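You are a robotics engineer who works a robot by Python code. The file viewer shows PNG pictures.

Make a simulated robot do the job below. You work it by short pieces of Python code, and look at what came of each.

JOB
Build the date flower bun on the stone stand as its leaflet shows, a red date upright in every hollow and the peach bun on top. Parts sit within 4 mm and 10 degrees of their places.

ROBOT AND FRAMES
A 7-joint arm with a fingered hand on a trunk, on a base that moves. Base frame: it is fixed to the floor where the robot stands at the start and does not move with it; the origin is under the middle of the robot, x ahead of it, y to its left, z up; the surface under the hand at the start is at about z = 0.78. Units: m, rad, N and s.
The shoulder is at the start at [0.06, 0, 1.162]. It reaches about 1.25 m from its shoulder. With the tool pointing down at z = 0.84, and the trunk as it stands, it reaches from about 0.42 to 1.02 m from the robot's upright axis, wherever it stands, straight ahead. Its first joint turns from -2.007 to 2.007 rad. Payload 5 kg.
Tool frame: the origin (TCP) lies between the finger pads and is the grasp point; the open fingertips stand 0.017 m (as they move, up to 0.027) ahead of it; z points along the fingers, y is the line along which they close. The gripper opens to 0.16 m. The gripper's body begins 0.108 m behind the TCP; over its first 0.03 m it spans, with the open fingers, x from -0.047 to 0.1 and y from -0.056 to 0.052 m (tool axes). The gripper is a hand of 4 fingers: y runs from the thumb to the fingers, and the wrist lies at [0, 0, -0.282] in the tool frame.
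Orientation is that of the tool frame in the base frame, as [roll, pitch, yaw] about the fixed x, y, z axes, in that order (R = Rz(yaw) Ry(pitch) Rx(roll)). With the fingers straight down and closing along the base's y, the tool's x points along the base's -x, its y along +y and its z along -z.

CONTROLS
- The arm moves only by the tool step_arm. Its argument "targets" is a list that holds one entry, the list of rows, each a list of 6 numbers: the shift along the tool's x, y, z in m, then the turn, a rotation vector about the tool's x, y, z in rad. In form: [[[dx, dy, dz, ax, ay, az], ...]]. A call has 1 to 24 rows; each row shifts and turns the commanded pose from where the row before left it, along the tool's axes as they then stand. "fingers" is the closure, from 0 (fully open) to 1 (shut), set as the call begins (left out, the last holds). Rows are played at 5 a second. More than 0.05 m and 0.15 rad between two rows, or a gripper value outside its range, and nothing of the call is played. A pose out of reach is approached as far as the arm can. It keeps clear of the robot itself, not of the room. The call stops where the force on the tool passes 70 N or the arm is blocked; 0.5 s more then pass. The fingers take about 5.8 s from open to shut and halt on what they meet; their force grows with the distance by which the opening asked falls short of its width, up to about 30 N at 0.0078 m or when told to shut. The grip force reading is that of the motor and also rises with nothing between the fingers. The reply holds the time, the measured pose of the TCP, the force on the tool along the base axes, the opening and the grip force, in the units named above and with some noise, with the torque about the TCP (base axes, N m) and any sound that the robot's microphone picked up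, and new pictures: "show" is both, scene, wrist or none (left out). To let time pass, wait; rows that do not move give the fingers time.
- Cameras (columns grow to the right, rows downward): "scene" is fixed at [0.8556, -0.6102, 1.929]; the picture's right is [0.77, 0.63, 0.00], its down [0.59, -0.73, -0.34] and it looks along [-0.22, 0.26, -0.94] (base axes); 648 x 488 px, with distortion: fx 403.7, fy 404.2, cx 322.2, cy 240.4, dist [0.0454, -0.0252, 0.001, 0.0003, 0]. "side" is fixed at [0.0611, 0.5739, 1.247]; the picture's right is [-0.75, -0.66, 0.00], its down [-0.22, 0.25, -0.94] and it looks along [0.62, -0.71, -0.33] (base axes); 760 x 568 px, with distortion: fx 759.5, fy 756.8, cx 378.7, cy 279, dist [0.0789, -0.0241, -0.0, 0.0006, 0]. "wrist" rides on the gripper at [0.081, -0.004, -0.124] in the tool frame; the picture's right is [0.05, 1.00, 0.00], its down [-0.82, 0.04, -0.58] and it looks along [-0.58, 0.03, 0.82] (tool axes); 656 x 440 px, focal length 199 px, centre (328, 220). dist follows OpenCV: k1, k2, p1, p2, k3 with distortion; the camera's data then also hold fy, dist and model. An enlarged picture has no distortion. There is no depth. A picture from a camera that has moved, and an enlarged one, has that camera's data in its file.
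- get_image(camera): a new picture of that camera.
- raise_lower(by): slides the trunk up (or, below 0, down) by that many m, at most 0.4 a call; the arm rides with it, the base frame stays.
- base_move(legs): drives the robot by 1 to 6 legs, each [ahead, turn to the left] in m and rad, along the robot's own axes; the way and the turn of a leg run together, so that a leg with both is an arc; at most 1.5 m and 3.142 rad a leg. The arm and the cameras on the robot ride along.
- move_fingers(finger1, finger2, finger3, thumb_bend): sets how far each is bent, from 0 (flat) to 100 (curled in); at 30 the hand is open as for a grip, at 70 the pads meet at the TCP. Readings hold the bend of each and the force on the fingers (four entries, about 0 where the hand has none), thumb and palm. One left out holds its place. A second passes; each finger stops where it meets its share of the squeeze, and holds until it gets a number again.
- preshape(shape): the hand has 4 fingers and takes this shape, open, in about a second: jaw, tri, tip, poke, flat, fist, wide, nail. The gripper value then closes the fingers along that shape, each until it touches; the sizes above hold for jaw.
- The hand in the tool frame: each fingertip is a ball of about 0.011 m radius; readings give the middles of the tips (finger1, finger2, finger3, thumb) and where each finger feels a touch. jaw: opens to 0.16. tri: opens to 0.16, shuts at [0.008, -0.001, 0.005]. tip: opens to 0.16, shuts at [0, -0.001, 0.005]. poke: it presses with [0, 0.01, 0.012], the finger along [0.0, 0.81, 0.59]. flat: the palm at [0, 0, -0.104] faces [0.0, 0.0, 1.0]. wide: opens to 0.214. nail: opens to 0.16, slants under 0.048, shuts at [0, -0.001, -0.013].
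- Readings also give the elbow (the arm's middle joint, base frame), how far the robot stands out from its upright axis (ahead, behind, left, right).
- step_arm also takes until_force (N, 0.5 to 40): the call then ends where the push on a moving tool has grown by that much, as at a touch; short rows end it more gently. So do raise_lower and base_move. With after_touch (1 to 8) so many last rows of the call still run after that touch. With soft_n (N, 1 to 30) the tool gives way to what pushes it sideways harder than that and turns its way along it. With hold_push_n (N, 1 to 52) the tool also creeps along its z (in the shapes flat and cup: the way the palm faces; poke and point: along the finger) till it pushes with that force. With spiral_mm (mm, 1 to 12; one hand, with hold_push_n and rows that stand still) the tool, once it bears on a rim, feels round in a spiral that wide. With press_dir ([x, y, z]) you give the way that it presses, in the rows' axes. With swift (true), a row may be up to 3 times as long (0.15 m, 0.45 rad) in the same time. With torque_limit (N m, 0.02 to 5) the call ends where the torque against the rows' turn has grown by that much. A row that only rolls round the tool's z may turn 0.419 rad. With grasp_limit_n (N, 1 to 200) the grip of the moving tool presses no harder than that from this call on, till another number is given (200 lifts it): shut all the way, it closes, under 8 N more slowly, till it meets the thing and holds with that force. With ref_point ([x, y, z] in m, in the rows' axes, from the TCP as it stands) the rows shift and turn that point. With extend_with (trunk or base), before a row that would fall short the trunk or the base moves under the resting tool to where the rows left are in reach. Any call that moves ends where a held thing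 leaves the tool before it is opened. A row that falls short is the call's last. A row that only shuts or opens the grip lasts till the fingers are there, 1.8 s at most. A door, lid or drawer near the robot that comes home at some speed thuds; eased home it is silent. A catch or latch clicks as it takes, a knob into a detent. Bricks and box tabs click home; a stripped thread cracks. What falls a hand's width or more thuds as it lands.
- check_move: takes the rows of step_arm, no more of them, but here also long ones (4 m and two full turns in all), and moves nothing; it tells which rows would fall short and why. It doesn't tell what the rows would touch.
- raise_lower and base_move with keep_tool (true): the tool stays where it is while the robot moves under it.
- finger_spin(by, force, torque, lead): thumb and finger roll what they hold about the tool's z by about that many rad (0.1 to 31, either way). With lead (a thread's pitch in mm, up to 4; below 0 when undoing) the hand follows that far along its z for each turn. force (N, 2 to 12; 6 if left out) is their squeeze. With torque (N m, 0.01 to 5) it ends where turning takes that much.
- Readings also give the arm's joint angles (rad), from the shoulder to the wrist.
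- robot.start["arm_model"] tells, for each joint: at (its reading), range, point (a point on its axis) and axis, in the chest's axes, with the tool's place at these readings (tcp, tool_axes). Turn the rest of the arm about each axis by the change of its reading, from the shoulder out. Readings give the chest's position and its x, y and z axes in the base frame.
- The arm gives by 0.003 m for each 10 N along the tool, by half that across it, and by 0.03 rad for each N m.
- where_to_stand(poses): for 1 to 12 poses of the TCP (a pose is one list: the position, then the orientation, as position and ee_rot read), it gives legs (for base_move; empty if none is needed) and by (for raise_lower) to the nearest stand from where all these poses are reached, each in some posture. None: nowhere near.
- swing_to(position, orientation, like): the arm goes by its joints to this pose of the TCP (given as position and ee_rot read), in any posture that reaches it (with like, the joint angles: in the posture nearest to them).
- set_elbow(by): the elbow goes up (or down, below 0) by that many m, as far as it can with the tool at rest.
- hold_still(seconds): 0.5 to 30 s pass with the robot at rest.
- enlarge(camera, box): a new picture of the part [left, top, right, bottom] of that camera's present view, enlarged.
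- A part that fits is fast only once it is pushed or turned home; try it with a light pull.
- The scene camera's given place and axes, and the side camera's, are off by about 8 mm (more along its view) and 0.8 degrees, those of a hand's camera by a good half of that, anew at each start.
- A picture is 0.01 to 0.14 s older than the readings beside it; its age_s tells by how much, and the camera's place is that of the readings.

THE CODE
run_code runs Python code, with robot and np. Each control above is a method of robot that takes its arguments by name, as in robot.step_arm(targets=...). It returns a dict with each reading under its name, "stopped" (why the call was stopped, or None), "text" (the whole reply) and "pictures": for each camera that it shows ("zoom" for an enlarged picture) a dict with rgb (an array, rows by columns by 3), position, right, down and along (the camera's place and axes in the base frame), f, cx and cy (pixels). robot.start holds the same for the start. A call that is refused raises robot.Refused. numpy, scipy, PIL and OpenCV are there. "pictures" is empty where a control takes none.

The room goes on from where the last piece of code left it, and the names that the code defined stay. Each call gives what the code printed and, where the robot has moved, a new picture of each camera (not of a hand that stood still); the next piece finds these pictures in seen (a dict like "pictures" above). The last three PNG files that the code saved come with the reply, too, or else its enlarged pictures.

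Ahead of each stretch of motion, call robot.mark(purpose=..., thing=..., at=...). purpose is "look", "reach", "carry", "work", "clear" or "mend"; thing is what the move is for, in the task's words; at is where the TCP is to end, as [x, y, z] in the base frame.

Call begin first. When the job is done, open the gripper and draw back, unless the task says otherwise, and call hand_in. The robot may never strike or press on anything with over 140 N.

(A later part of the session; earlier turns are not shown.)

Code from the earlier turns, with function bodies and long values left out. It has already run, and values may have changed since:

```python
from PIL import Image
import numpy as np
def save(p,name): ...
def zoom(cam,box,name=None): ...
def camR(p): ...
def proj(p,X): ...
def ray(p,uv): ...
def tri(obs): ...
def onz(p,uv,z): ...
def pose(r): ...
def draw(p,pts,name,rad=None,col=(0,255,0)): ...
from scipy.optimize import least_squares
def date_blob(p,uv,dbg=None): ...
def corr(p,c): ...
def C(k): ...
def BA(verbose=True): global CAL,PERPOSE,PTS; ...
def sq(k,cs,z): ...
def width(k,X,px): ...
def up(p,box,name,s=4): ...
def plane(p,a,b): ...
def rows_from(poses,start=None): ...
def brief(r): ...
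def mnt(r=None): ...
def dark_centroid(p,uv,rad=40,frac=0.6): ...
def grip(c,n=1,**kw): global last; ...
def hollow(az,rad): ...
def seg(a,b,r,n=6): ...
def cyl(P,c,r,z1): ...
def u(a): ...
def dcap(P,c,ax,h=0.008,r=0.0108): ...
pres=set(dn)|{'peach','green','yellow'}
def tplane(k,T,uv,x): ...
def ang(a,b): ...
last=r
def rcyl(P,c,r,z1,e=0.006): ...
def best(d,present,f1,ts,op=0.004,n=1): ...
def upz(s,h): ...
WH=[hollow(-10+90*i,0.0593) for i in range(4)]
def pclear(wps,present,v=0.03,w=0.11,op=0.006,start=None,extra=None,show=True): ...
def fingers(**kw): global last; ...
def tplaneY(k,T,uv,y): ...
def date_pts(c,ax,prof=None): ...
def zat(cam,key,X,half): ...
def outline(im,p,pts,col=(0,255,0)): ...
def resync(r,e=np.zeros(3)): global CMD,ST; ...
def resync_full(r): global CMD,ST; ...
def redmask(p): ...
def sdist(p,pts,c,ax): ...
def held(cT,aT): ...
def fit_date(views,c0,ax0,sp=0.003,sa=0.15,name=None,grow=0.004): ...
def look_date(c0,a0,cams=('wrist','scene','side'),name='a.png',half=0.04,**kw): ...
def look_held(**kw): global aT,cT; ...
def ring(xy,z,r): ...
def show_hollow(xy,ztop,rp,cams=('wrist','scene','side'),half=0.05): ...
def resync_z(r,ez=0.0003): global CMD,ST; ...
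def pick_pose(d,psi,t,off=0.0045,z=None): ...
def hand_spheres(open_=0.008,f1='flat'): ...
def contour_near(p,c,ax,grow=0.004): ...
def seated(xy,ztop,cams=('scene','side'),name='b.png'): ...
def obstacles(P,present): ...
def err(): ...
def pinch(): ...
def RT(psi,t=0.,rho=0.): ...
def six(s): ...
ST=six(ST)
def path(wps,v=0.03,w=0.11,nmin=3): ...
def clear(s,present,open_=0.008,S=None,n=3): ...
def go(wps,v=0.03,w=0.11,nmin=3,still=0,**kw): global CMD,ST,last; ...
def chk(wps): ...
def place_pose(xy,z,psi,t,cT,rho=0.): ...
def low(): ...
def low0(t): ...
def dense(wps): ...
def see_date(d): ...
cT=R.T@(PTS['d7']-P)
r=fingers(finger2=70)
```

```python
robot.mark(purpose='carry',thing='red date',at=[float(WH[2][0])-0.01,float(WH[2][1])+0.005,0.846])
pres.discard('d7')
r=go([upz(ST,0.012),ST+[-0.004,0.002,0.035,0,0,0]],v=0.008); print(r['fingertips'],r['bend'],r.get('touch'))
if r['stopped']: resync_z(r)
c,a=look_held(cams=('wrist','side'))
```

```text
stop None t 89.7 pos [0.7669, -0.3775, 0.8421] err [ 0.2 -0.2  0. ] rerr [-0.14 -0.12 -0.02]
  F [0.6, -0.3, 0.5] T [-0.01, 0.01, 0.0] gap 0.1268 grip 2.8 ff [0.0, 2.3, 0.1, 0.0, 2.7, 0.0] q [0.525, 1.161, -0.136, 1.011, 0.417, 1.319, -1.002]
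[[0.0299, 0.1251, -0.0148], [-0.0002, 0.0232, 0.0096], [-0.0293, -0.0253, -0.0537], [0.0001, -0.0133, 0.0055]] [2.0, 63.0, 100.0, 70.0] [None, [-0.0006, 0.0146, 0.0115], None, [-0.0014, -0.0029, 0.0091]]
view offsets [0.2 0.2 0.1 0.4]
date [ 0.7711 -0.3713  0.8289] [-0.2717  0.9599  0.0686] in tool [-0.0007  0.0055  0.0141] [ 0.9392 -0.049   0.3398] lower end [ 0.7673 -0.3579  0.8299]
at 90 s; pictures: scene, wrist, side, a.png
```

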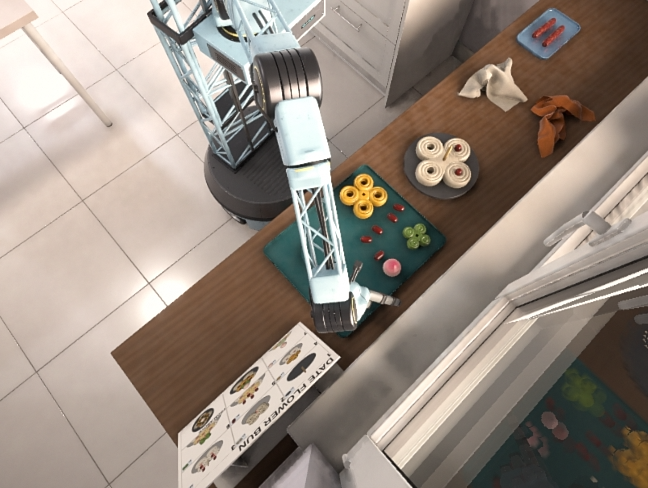

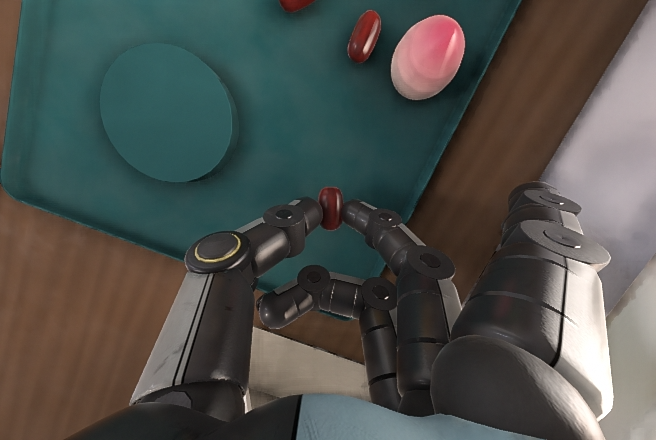

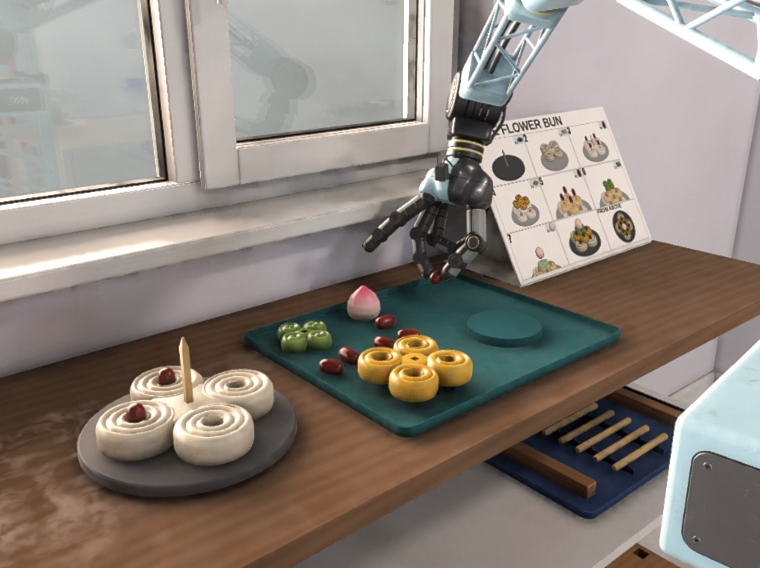

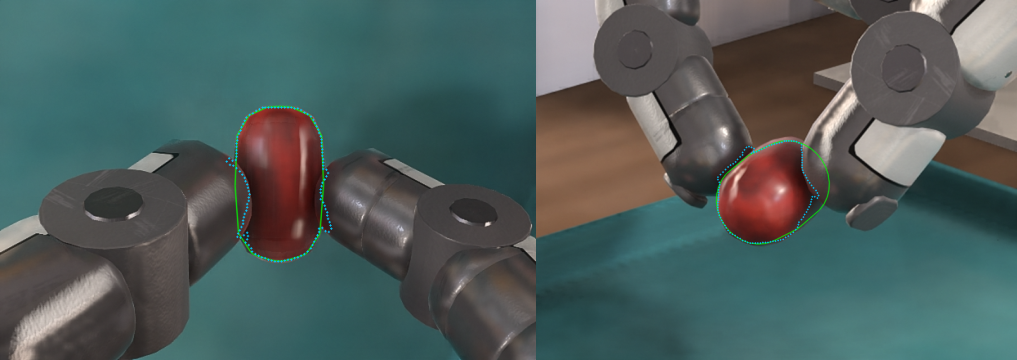

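```python
aT=np.array([0.925,-0.05,0.375]); aT/=np.linalg.norm(aT)
h=place_pose(WH[2],0.845,135,-66,low(),-1)
print(clear(upz(h,-0.017),pres,S=hand_spheres(0.006),n=4))
w=[(0.745,-0.30,0.905,105,12,0),(0.665,0.08,0.925,128,-50,-1),upz(h,0.025)+[-0.003,-0.004,0,-1,2,0],h]
m=pclear(w,pres,extra=held(cT,aT),op=0,v=0.036,w=0.11)
rr=chk(path([ST]+w,0.036,0.11)[-24:])
if m>=8 and 'every row is in reach' in rr['text']:
    r=go(w,v=0.036,w=0.11); print(r['fingertips'],r['bend'],r.get('touch'),r['elbow'])
    c,a=look_held(); print(WH[2])
```

```text
[('W', -1), ('stand', 17), ('W1', 36), ('skewer', 41)]
clear [('skewer', (8, 0.75)), ('W', (9, 1.0)), ('sill', (31, 0.06)), ('stand', (34, 1.0)), ('leaf', (39, 0.03)), ('W1', (43, 1.0))] rows 19
every row is in reach

stop None t 94.3 pos [0.6595, 0.16, 0.8623] err [-0.1  0.9  0.3] rerr [ 0.05 -0.17 -0.28]
  F [-0.3, 0.5, -1.4] T [-0.03, 0.0, 0.02] gap 0.1265 grip 2.5 ff [0.0, 2.6, 0.0, 0.0, 2.8, 0.0] q [-1.37, 1.199, -0.81, 2.059, -1.059, 0.459, 1.204]
[[0.0299, 0.1251, -0.0148], [-0.0002, 0.0232, 0.0096], [-0.0293, -0.0253, -0.0537], [0.0001, -0.0133, 0.0055]] [2.0, 63.0, 100.0, 70.0] [None, [-0.0012, 0.0159, 0.0111], None, [-0.0013, -0.0035, 0.0082]] [0.1841, 0.4601, 1.3164]
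view offsets [-0.5 -0.1  0.5  0.   0.   0. ]
date [0.6744 0.153  0.8577] [-0.0386 -0.0478 -0.9981] in tool [-0.002   0.0055  0.016 ] [ 0.9084 -0.0811  0.4102] lower end [0.6738 0.1523 0.8437]
[0.6723 0.1537]
at 94 s; pictures: scene, wrist, side, a.png
```

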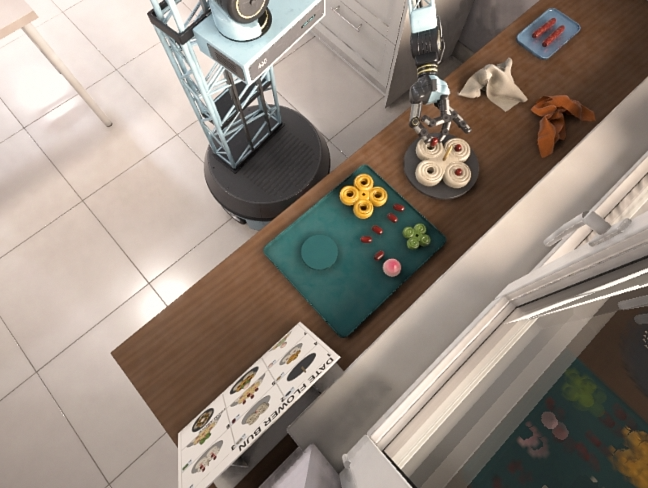

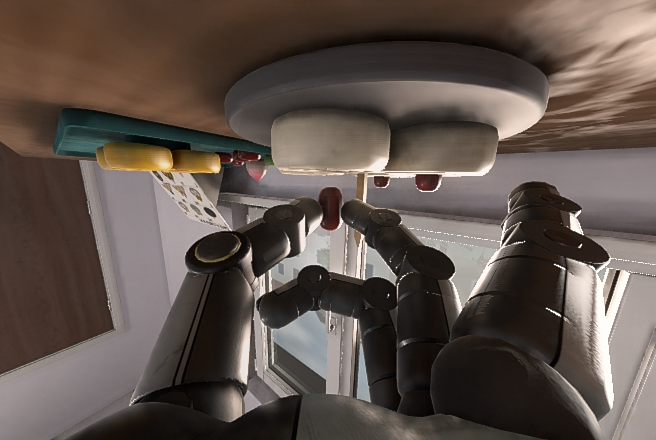

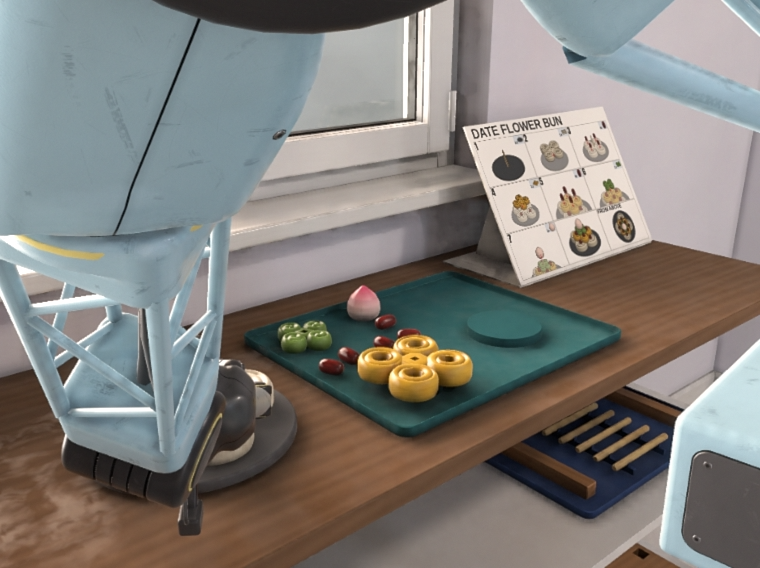

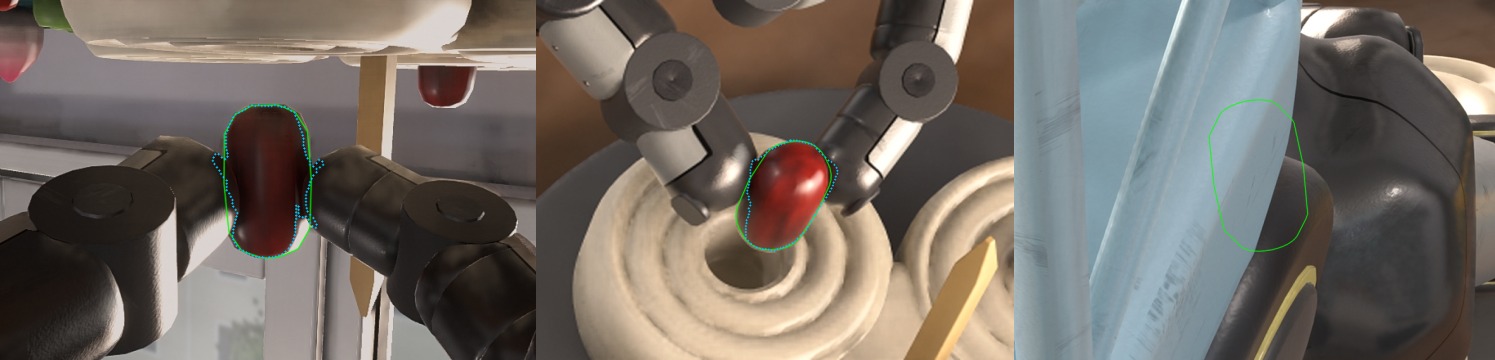

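```python
s=ST+[-0.0015,0.0019,0,0,0,0]
r=go([upz(s,-0.008),upz(s,-0.018)],v=0.004,until_force=2.5); print(r['fingertips'],r['bend'],r.get('touch'))
if r['stopped']: resync_z(r,0.0005)
c,a=look_held(cams=('wrist','scene'))
```

```text
stop None t 96.0 pos [0.6592, 0.1624, 0.8453] err [1.1 1.4 1.3] rerr [ 0.09 -0.13 -0.17]
  F [0.3, 0.2, 0.0] T [0.0, 0.03, 0.04] gap 0.1265 grip 3.2 ff [0.0, 2.4, 0.1, 0.1, 2.7, 0.0] q [-1.368, 1.23, -0.799, 2.047, -1.052, 0.452, 1.223]
[[0.0299, 0.1251, -0.0148], [-0.0002, 0.0232, 0.0096], [-0.0293, -0.0253, -0.0537], [0.0001, -0.0133, 0.0055]] [2.0, 63.0, 100.0, 70.0] [None, [-0.0012, 0.0149, 0.0116], None, [-0.0007, -0.0021, 0.0091]]
view offsets [-0.3 -0.1  0.2 -0.1]
date [0.6729 0.1544 0.8408] [ 0.0121 -0.0319 -0.9994] in tool [-0.0021  0.004   0.0158] [ 0.9001 -0.0341  0.4343] lower end [0.673  0.154  0.8268]
at 96 s; pictures: scene, wrist, side, a.png
```

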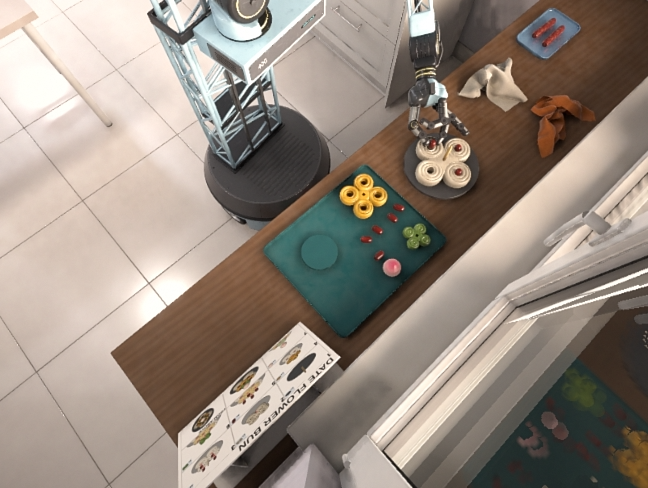

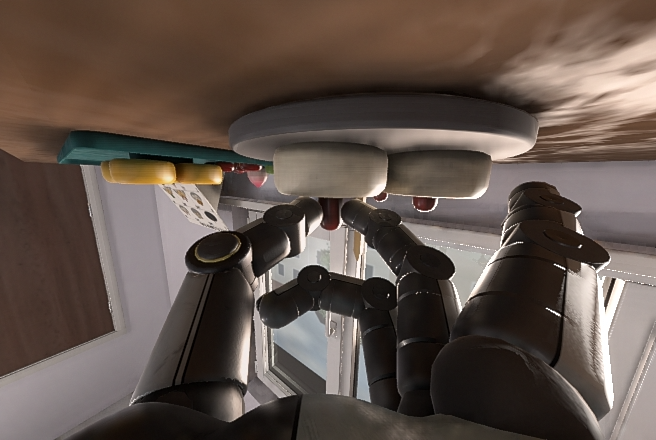

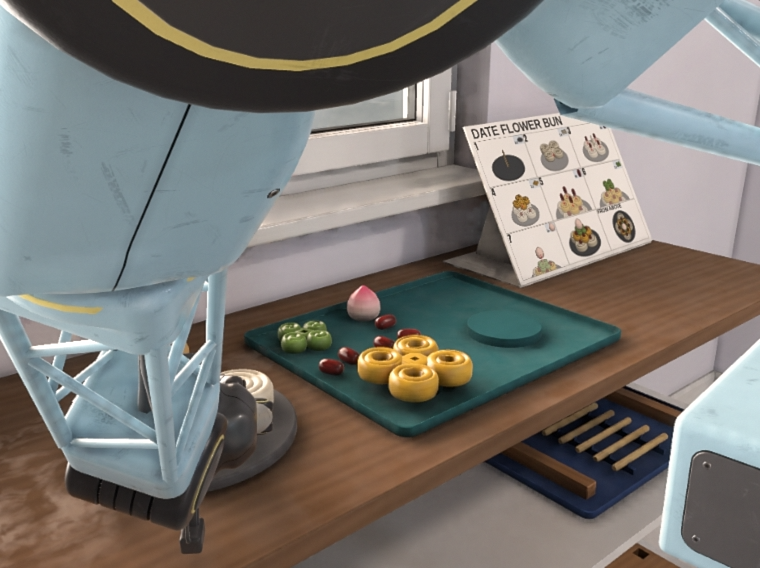

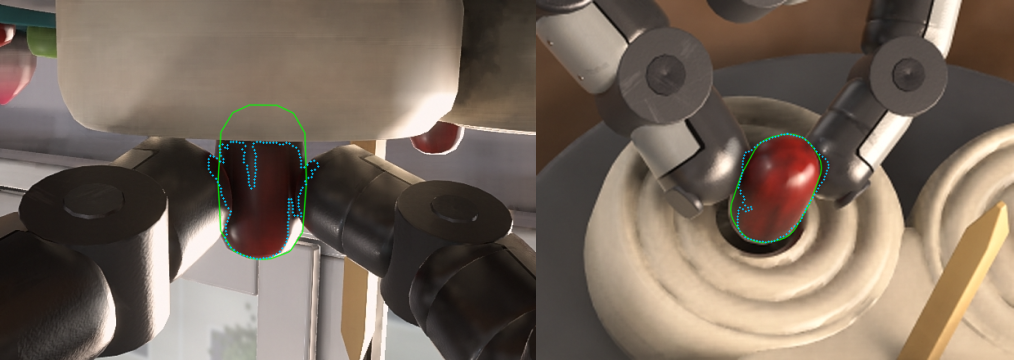

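```python
robot.mark(purpose='clear',thing='red date',at=[float(ST[0]),float(ST[1]),0.885])
r=fingers(finger2=61.5,thumb_bend=65); print(r.get('touch'))
seated(WH[2],0.831,cams=('wrist','scene'),name='a.png')
pres.add('W2')
def hand2(yf,yt):
    # finger 2 tip at yf, thumb tip at -yt
    A=hand_spheres(yf-0.0205); B=hand_spheres(yt-0.023); S=A.copy(); i0=10+18+18; S[i0:i0+18]=B[i0:i0+18]; return S
S=hand2(0.028,0.023)
for psi in (36,39,42,45):
    for t in (30,35,40,45): print('d4',psi,t,clear(pick_pose('d4',psi,t),pres-{'d4'},S=S,n=3))
```

```text
stop None t 97.3 pos [0.6591, 0.1622, 0.8455] err [1.  1.2 1.5] rerr [ 0.05 -0.17 -0.11]
  F [0.0, 0.4, -0.1] T [0.0, 0.03, -0.03] gap 0.136 grip 0.0 ff [0.1, 0.0, 0.0, 0.1, 0.1, 0.0] q [-1.368, 1.23, -0.799, 2.047, -1.052, 0.452, 1.223]
  tips [[0.0299, 0.1251, -0.0148], [-0.0002, 0.0286, 0.0071], [-0.0293, -0.0253, -0.0537], [-0.001, -0.0224, 0.0036]] [2.0, 61.0, 100.0, 65.0]
None
view offsets [-0.4  0.4  0.2  0.3]
seated [0.6734 0.1477 0.8317] off [ 1.1 -5.9] top [0.6769 0.1476 0.8483] tilt 11.8
d4 36 30 [('yellow', -2), ('d3', 10), ('d5', 25)]
d4 36 35 [('yellow', -3), ('d3', 10), ('d5', 25)]
d4 36 40 [('yellow', -3), ('d3', 10), ('riser', 22)]
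d4 36 45 [('yellow', -2), ('d3', 10), ('riser', 17)]
d4 39 30 [('yellow', -1), ('d3', 12), ('d5', 24)]
d4 39 35 [('yellow', -1), ('d3', 12), ('d5', 24)]
d4 39 40 [('yellow', 0), ('d3', 12), ('riser', 22)]
d4 39 45 [('yellow', 0), ('d3', 12), ('riser', 17)]
d4 42 30 [('yellow', 1), ('d3', 13), ('d5', 22)]
d4 42 35 [('yellow', 2), ('d3', 13), ('d5', 22)]
d4 42 40 [('yellow', 2), ('d3', 13), ('d5', 22)]
d4 42 45 [('yellow', 3), ('d3', 13), ('riser', 18)]
d4 45 30 [('yellow', 3), ('d3', 14), ('d5', 21)]
d4 45 35 [('yellow', 4), ('d3', 14), ('d5', 21)]
d4 45 40 [('yellow', 5), ('d3', 14), ('d5', 21)]
d4 45 45 [('yellow', 6), ('d3', 14), ('riser', 19)]
at 97 s; pictures: scene, wrist, side, a.png
```

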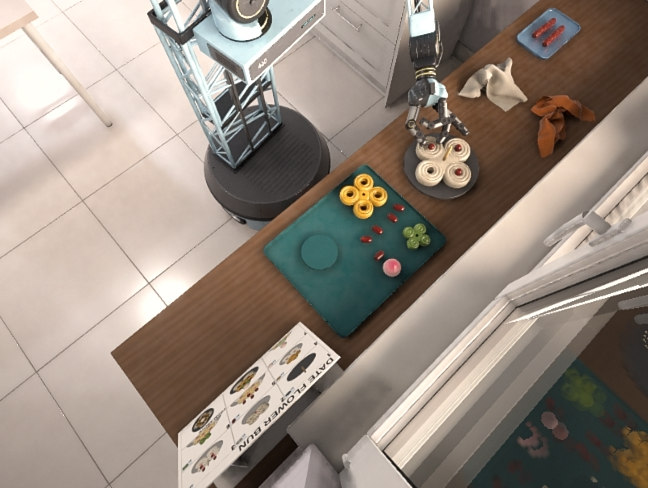

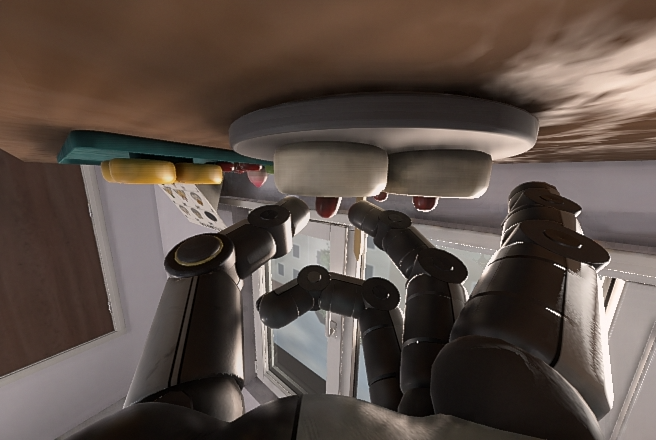

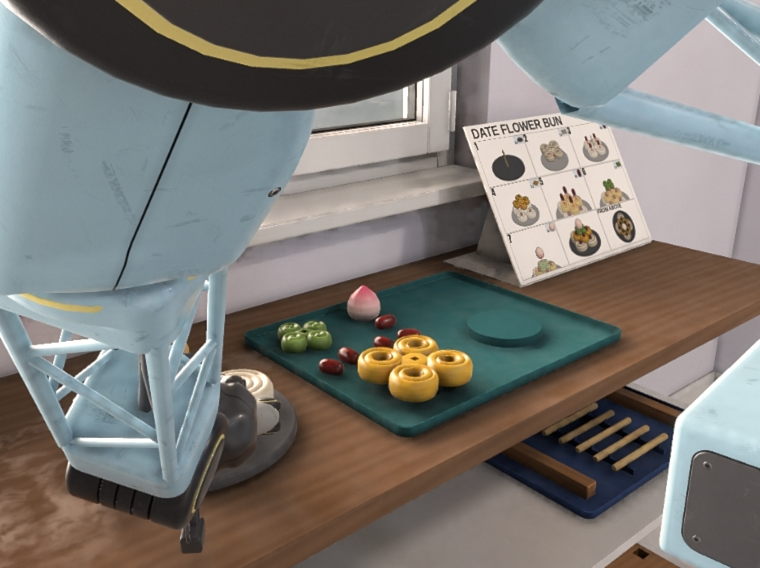

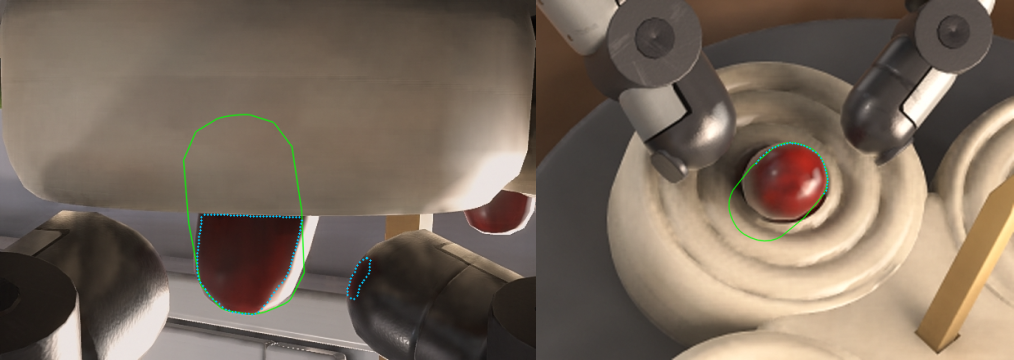

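```python
g=np.r_[WH[2],0.835]
save(zat('wrist','wr_x',g,0.025),'a.png'); save(zat('scene','sc_x',g,0.025),'b.png')
```

```text
at 97 s; pictures: a.png, b.png
```

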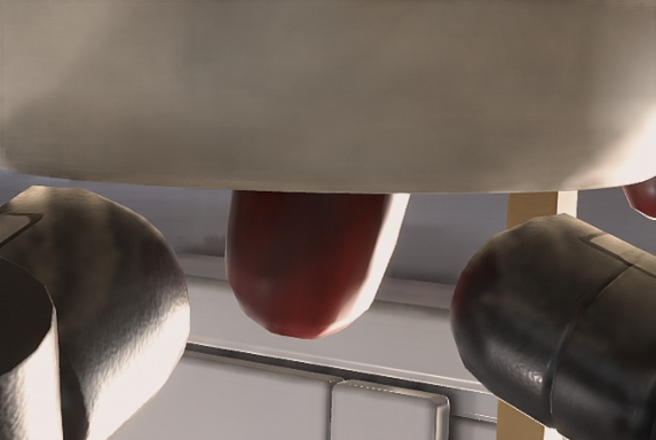

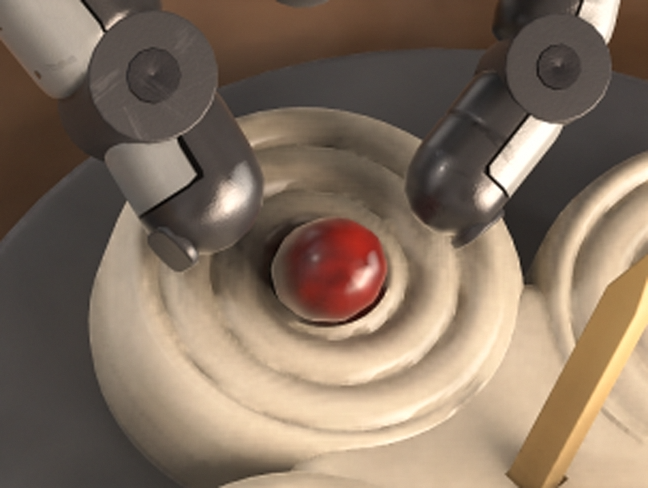

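```python
def fit_manual(views,cs,c0,ax0):
    e1=np.array([1.,0,0]);e2=np.array([0,1.,0])
    def un(x): a=ax0+x[3]*e1+x[4]*e2; return c0+x[:3],a/np.linalg.norm(a)
    def f(x):
        c,a=un(x); res=[x[:3]/0.005,x[3:5]/0.4,x[5:]/0.0005]
        for i,(p,pts) in enumerate(zip(views,cs)): res.append(sdist(p,np.array(pts,float),c+x[5+2*i]*np.array(p['right'])+x[6+2*i]*np.array(p['down']),a)/0.0003)
        return np.concatenate(res)
    s=least_squares(f,np.zeros(5+2*len(views)),x_scale=1e-3); print('cost',s.cost); return un(s.x)
cs=[[(232,192),(226,240),(226,275),(240,308),(268,330),(300,338),(320,338),(345,327),(370,303),(388,265),(400,228),(409,195)],
    [(272,268),(277,250),(295,232),(320,220),(345,218),(370,228),(383,248),(387,272),(380,293),(365,308)]]
c,a=fit_manual([C('wr_x'),C('sc_x')],cs,np.r_[WH[2],0.83],np.array([0,0,-1.]))
print(c,a,'tilt',np.degrees(np.arccos(-a[2])),'top',c-0.017*a,'lean az',np.degrees(np.arctan2(-a[1],-a[0])))
P,R=pose(last); print('tips',P+np.array(last['fingertips'])@R.T)
ims=[]
for k in ('wr_x','sc_x'):
    p=C(k); im=p['rgb'].copy(); outline(im,p,date_pts(c,a)); outline(im,p,date_pts(np.r_[0.6724,0.1544,0.8257],np.array([0,0,-1.])),(0,160,255)); ims.append(im[:440])
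Image.fromarray(np.hstack(ims)).save('a.png')
```

```text
cost 9.559968388812402
[0.6731 0.1507 0.8332] [-0.2764  0.459  -0.8443] tilt 32.399704679085126 top [0.6778 0.1429 0.8476] lean az -58.94412604442928
tips [[0.7299 0.2689 0.8267]
 [0.684  0.1778 0.8434]
 [0.6142 0.17   0.8935]
 [0.6459 0.1438 0.8445]]
at 97 s; pictures: a.png
```

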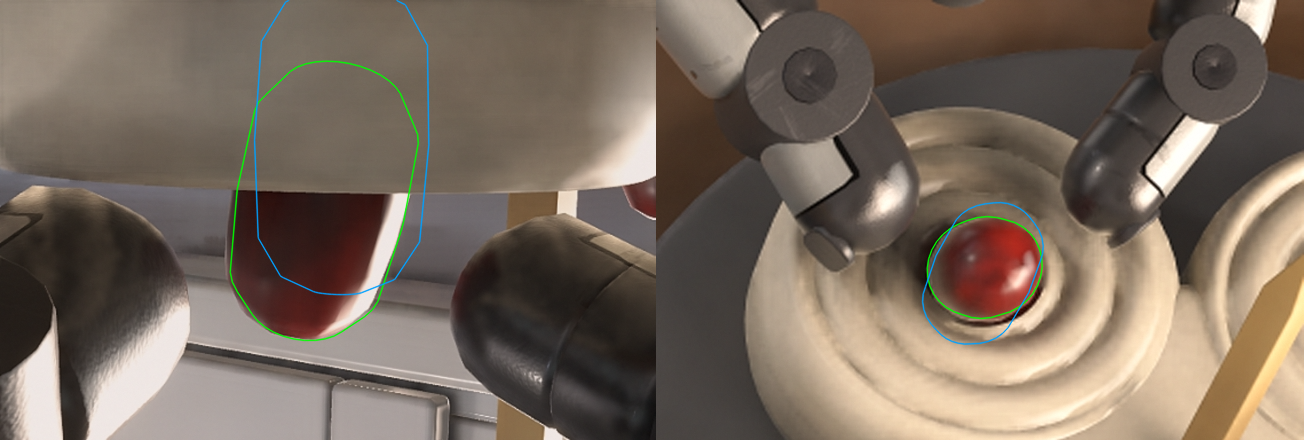

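```python
e=err(); U=np.array([0.6763,0.1455]); psi=148; f=u(psi+180)[:2]; G=np.array([0,0.0042,0.0055])
def gp(xy,z,G=G): s=place_pose(xy,z,psi,-65,G,-1); s[:3]-=e; return s
A=gp(U-0.016*f,0.8465); B=gp(U+0.018*f,0.8462)
print(ST,A,B)
m=pclear([A,B],pres-{'W2'},v=0.008,w=0.06,op=0.006)
robot.mark(purpose='mend',thing='red date wedged aslant in its hollow',at=[float(v) for v in B[:3]])
r=go([A,B],v=0.008,w=0.06,until_force=3); print(r.get('touch'))
save(zat('wrist','wr_x',g,0.035),'a.png'); save(zat('scene','sc_x',g,0.04),'b.png')
```

```text
[  0.6581   0.161    0.844  135.     -66.      -1.    ] [  0.6553   0.1518   0.8472 148.     -65.      -1.    ] [  0.6841   0.1338   0.8469 148.     -65.      -1.    ]
clear [('W', (-2, 0.05)), ('skewer', (13, 1.0)), ('stand', (16, 0.05)), ('W1', (28, 0.95)), ('W0', (66, 1.0)), ('rim', (114, 0.95))] rows 11
stop None t 100.4 pos [0.6847, 0.1338, 0.8462] err [ 0.6 -0.  -0.7] rerr [-0.01 -0.12  0.14]
  F [0.0, -0.8, -0.9] T [0.03, -0.01, -0.02] gap 0.136 grip 0.2 ff [0.0, 0.0, 0.0, 0.1, 0.1, 0.0] q [-1.627, 1.742, -1.223, 2.173, -1.021, -0.258, 1.363]
None
at 100 s; pictures: scene, wrist, side, a.png, b.png
```

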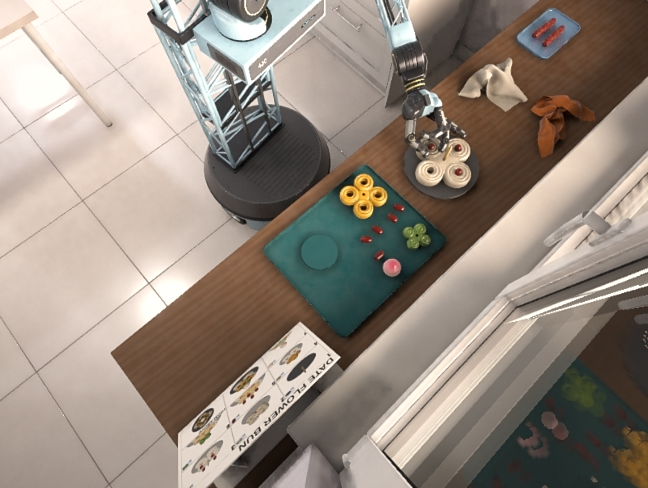

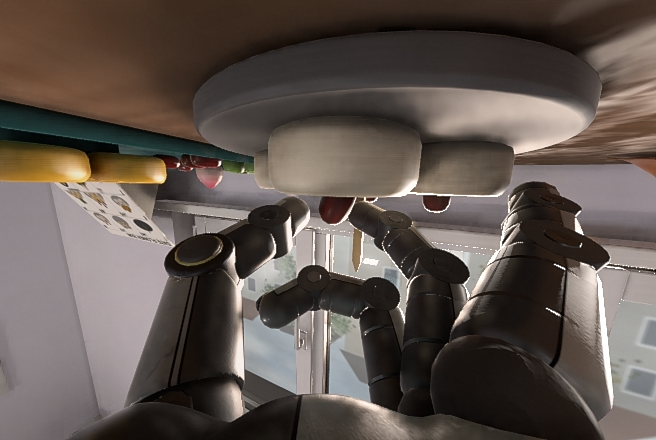

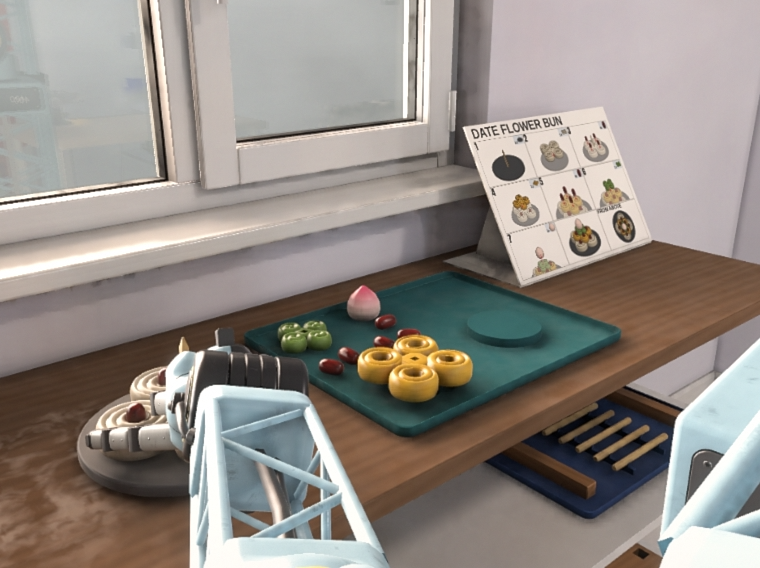

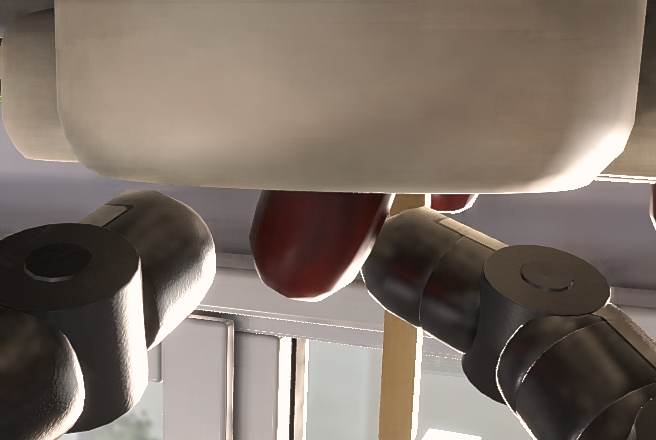

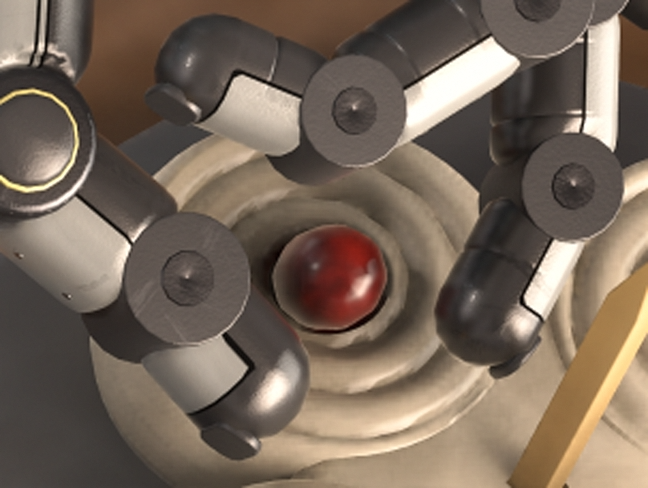

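```python
r=fingers(finger2=67,thumb_bend=68.5); print(r.get('touch'),r['elbow'])
e=err(); Hc=np.array([0.6724,0.1544])
Cc=gp(Hc+0.0115*f,0.8462,np.array([0,0.002,0.0055])); print(Cc-ST)
r=go([Cc],v=0.002,until_force=2.5); print(r.get('touch'))
if r['stopped']: print(r['stopped']); resync_full(r)
save(zat('wrist','wr_x',g,0.035),'a.png'); save(zat('scene','sc_x',g,0.04),'b.png')
ims=[]
for k in ('wr_x','sc_x'):
    p=C(k); im=p['rgb'].copy(); outline(im,p,date_pts(np.r_[Hc,0.8257],np.array([0,0,-1.])),(0,160,255)); Image.fromarray(im).save('a.png' if k[0]=='w' else 'b.png')
```

```text
stop None t 101.7 pos [0.6844, 0.1338, 0.8464] err [ 0.3 -0.  -0.5] rerr [-0.17 -0.22 -0.02]
  F [-0.4, 0.4, 0.5] T [-0.01, -0.04, 0.02] gap 0.1304 grip 0.1 ff [0.0, 0.1, 0.0, 0.0, 0.1, 0.0] q [-1.627, 1.742, -1.225, 2.173, -1.019, -0.26, 1.363]
  tips [[0.0299, 0.1251, -0.0148], [-0.0003, 0.021, 0.0076], [-0.0293, -0.0253, -0.0537], [0.0, -0.0168, 0.0043]] [2.0, 64.0, 100.0, 68.0]
None [0.0734, 0.491, 1.0604]
[-0.0076  0.0154  0.0021  0.      0.      0.    ]
stop None t 104.5 pos [0.677, 0.1485, 0.8506] err [ 0.5 -0.7  1.6] rerr [-0.17 -0.22 -0.02]
  F [0.6, 0.3, 0.5] T [0.0, 0.02, 0.02] gap 0.1304 grip 0.0 ff [0.0, 0.0, 0.0, 0.1, 0.0, 0.1] q [-1.639, 1.679, -1.196, 2.171, -1.058, -0.195, 1.372]
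None
at 105 s; pictures: scene, wrist, side, a.png, b.png
```

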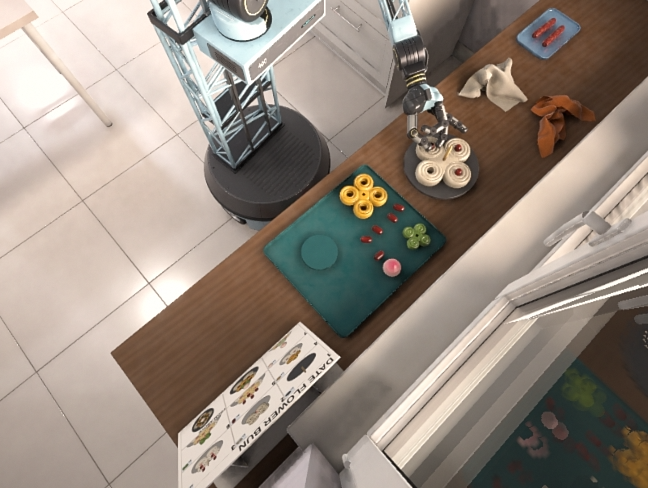

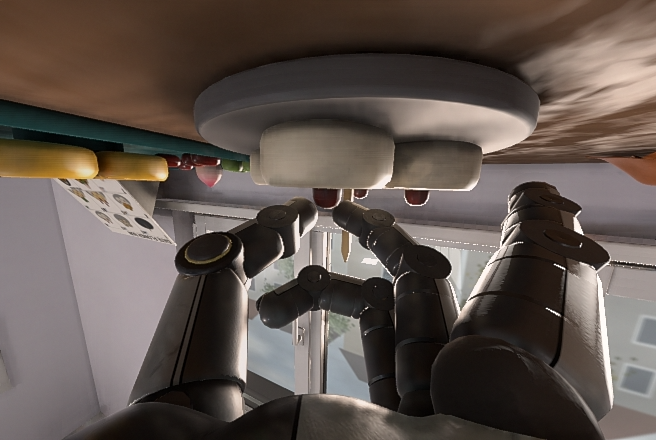

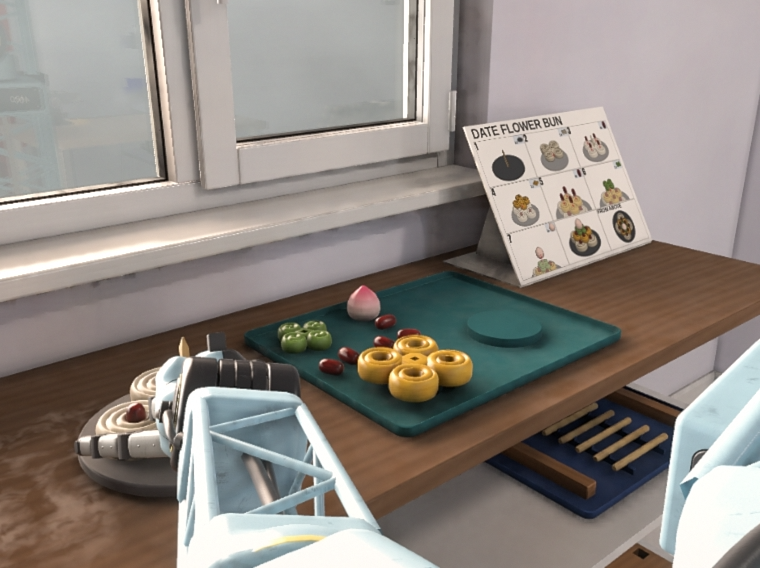

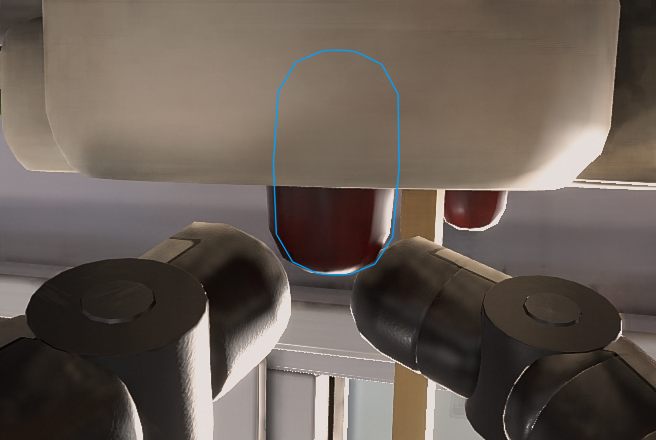

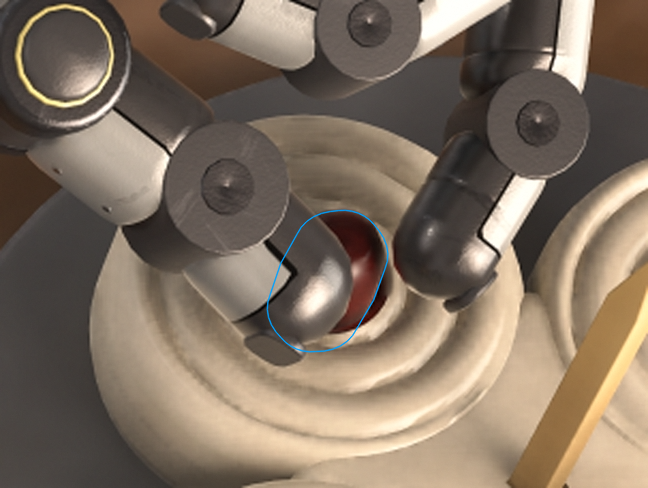

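```python
robot.mark(purpose='clear',thing='red date',at=[0.668,0.12,0.91])
r=fingers(finger2=61.5,thumb_bend=65)
w=[ST+[-0.003,0,0.022,-4,1,0],(0.662,0.11,0.91,122,-50,0)]
m=pclear(w,pres,v=0.025,w=0.08,op=0.006)
r=go(w,v=0.025,w=0.08); print(r['elbow'])
seated(Hc,0.831,cams=('wrist','scene'),name='a.png')
```

```text
stop None t 105.8 pos [0.677, 0.1489, 0.8504] err [ 0.5 -0.3  1.4] rerr [-0.17 -0.22 -0.02]
  F [0.5, 0.3, -0.7] T [0.0, 0.0, -0.04] gap 0.136 grip 0.0 ff [0.0, 0.1, 0.0, 0.0, 0.1, 0.0] q [-1.637, 1.677, -1.194, 2.171, -1.059, -0.194, 1.374]
  tips [[0.0299, 0.1251, -0.0148], [-0.0003, 0.0252, 0.0065], [-0.0293, -0.0253, -0.0537], [0.0008, -0.0233, 0.0036]] [2.0, 63.0, 100.0, 65.0]
clear [('W', (6, 0.06)), ('W2', (9, 0.06)), ('skewer', (21, 0.94)), ('stand', (25, 0.06)), ('W1', (32, 0.06)), ('W0', (77, 1.0))] rows 9
stop None t 108.5 pos [0.6618, 0.1113, 0.9113] err [-0.2  1.3  1.3] rerr [ 0.03 -0.09 -0.02]
  F [-0.9, -0.3, 0.2] T [-0.01, 0.01, 0.0] gap 0.136 grip 0.1 ff [0.1, 0.0, 0.0, 0.0, 0.1, 0.1] q [-1.075, 0.859, -0.66, 2.051, -0.827, 0.543, 0.798]
[0.2724, 0.3413, 1.4631]
view offsets [ 0.2  0.1 -0.1  0.1]
seated [0.6736 0.1547 0.8263] off [1.2 0.3] top [0.6705 0.1532 0.8429] tilt 11.4
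at 109 s; pictures: scene, wrist, side, a.png
```

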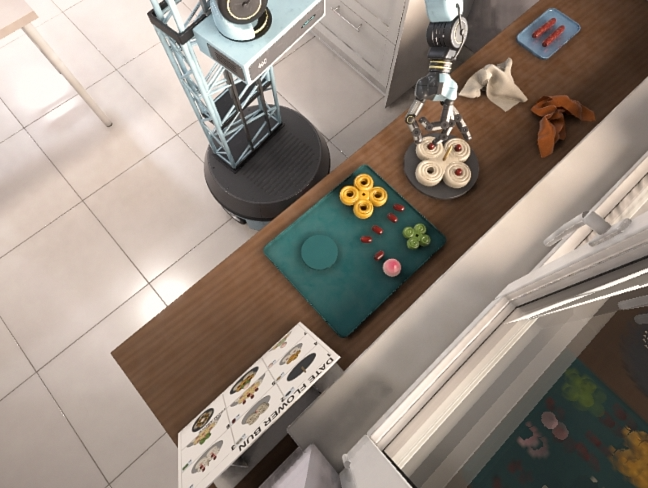

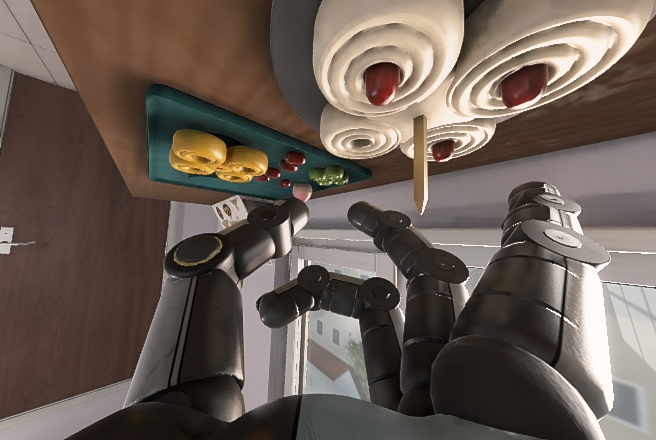

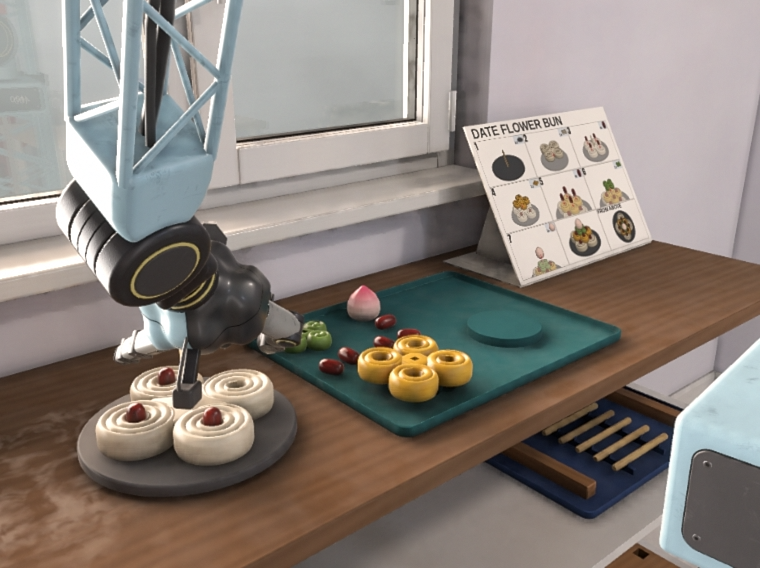

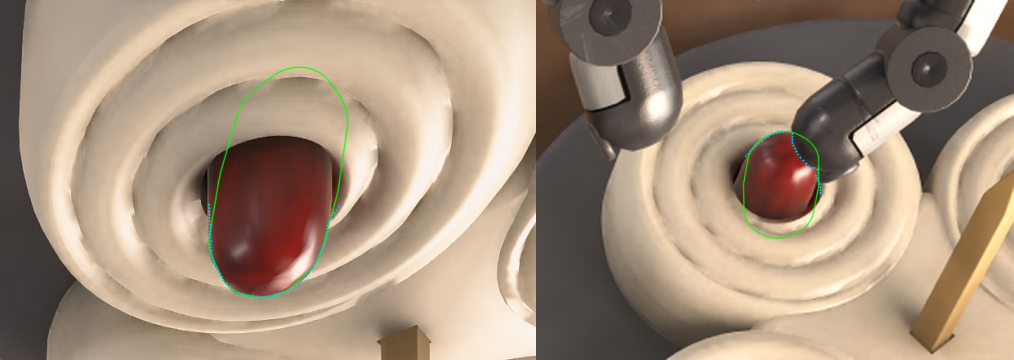

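```python
_pp=pick_pose
def pick_pose(d,psi,t,off=0.0052):
    s=six(_pp(d,psi,t,off)); tt=np.radians(abs(t)); s[2]=max(0.7845+0.0081*np.sin(tt)+0.0208*np.cos(tt),0.786+0.006*np.sin(tt)+0.0206*np.cos(tt)); return s
p4=pick_pose('d4',43,40); print(p4,clear(p4,pres-{'d4'},S=hand2(0.028,0.023)))
hov=p4+np.r_[0.008*u(-47)[:2],0.03,0,0,0]
w=[(0.668,0.0,0.935,104,-30,0),(0.70,-0.20,0.885,53,30,0),hov]
m=pclear(w,pres,v=0.04,w=0.12,op=0.004)
rr=chk(path([ST]+w,0.04,0.12)[-24:])
if m>=5 and 'every row is in reach' in rr['text']:
    robot.mark(purpose='reach',thing='red date',at=[float(v) for v in p4[:3]])
    r=go(w,v=0.04,w=0.12); print(r['fingertips'],r['bend'],r['elbow'])
    c,a=see_date('d4')
    save(zat('side','si_x',np.r_[Hc,0.835],0.022),'b.png'); save(zat('scene','sc_x',np.r_[Hc,0.835],0.025),'c.png')
```

```text
[ 0.6933 -0.2179  0.8056 43.     40.      0.    ] [('yellow', 3), ('d3', 14), ('d5', 23)]
clear [('skewer', (12, 0.11)), ('yellow', (18, 1.0)), ('d4', (19, 1.0)), ('d3', (30, 1.0)), ('d5', (32, 1.0)), ('W1', (43, 0.03))] rows 20
every row is in reach

stop None t 113.2 pos [0.6983, -0.2235, 0.8384] err [-0.4  0.2  2.8] rerr [-0.01 -0.16 -0.07]
  F [0.1, 0.5, 0.1] T [-0.04, 0.03, -0.02] gap 0.136 grip 0.0 ff [0.0, 0.0, 0.0, 0.0, 0.0, 0.0] q [1.014, 0.923, 0.524, 1.92, 0.831, 0.389, -0.656]
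[[0.0299, 0.1251, -0.0148], [0.0001, 0.0276, 0.0057], [-0.0293, -0.0253, -0.0537], [0.0008, -0.0233, 0.0036]] [2.0, 61.0, 100.0, 65.0] [0.3027, -0.3458, 1.4327]
view offsets [-0.3  0.3  0.2  0.2 -0.2 -0.1]
d4 [-0.0002  0.     -0.0002] 37.99039780219091
at 113 s; pictures: scene, wrist, side, a.png, b.png, c.png
```

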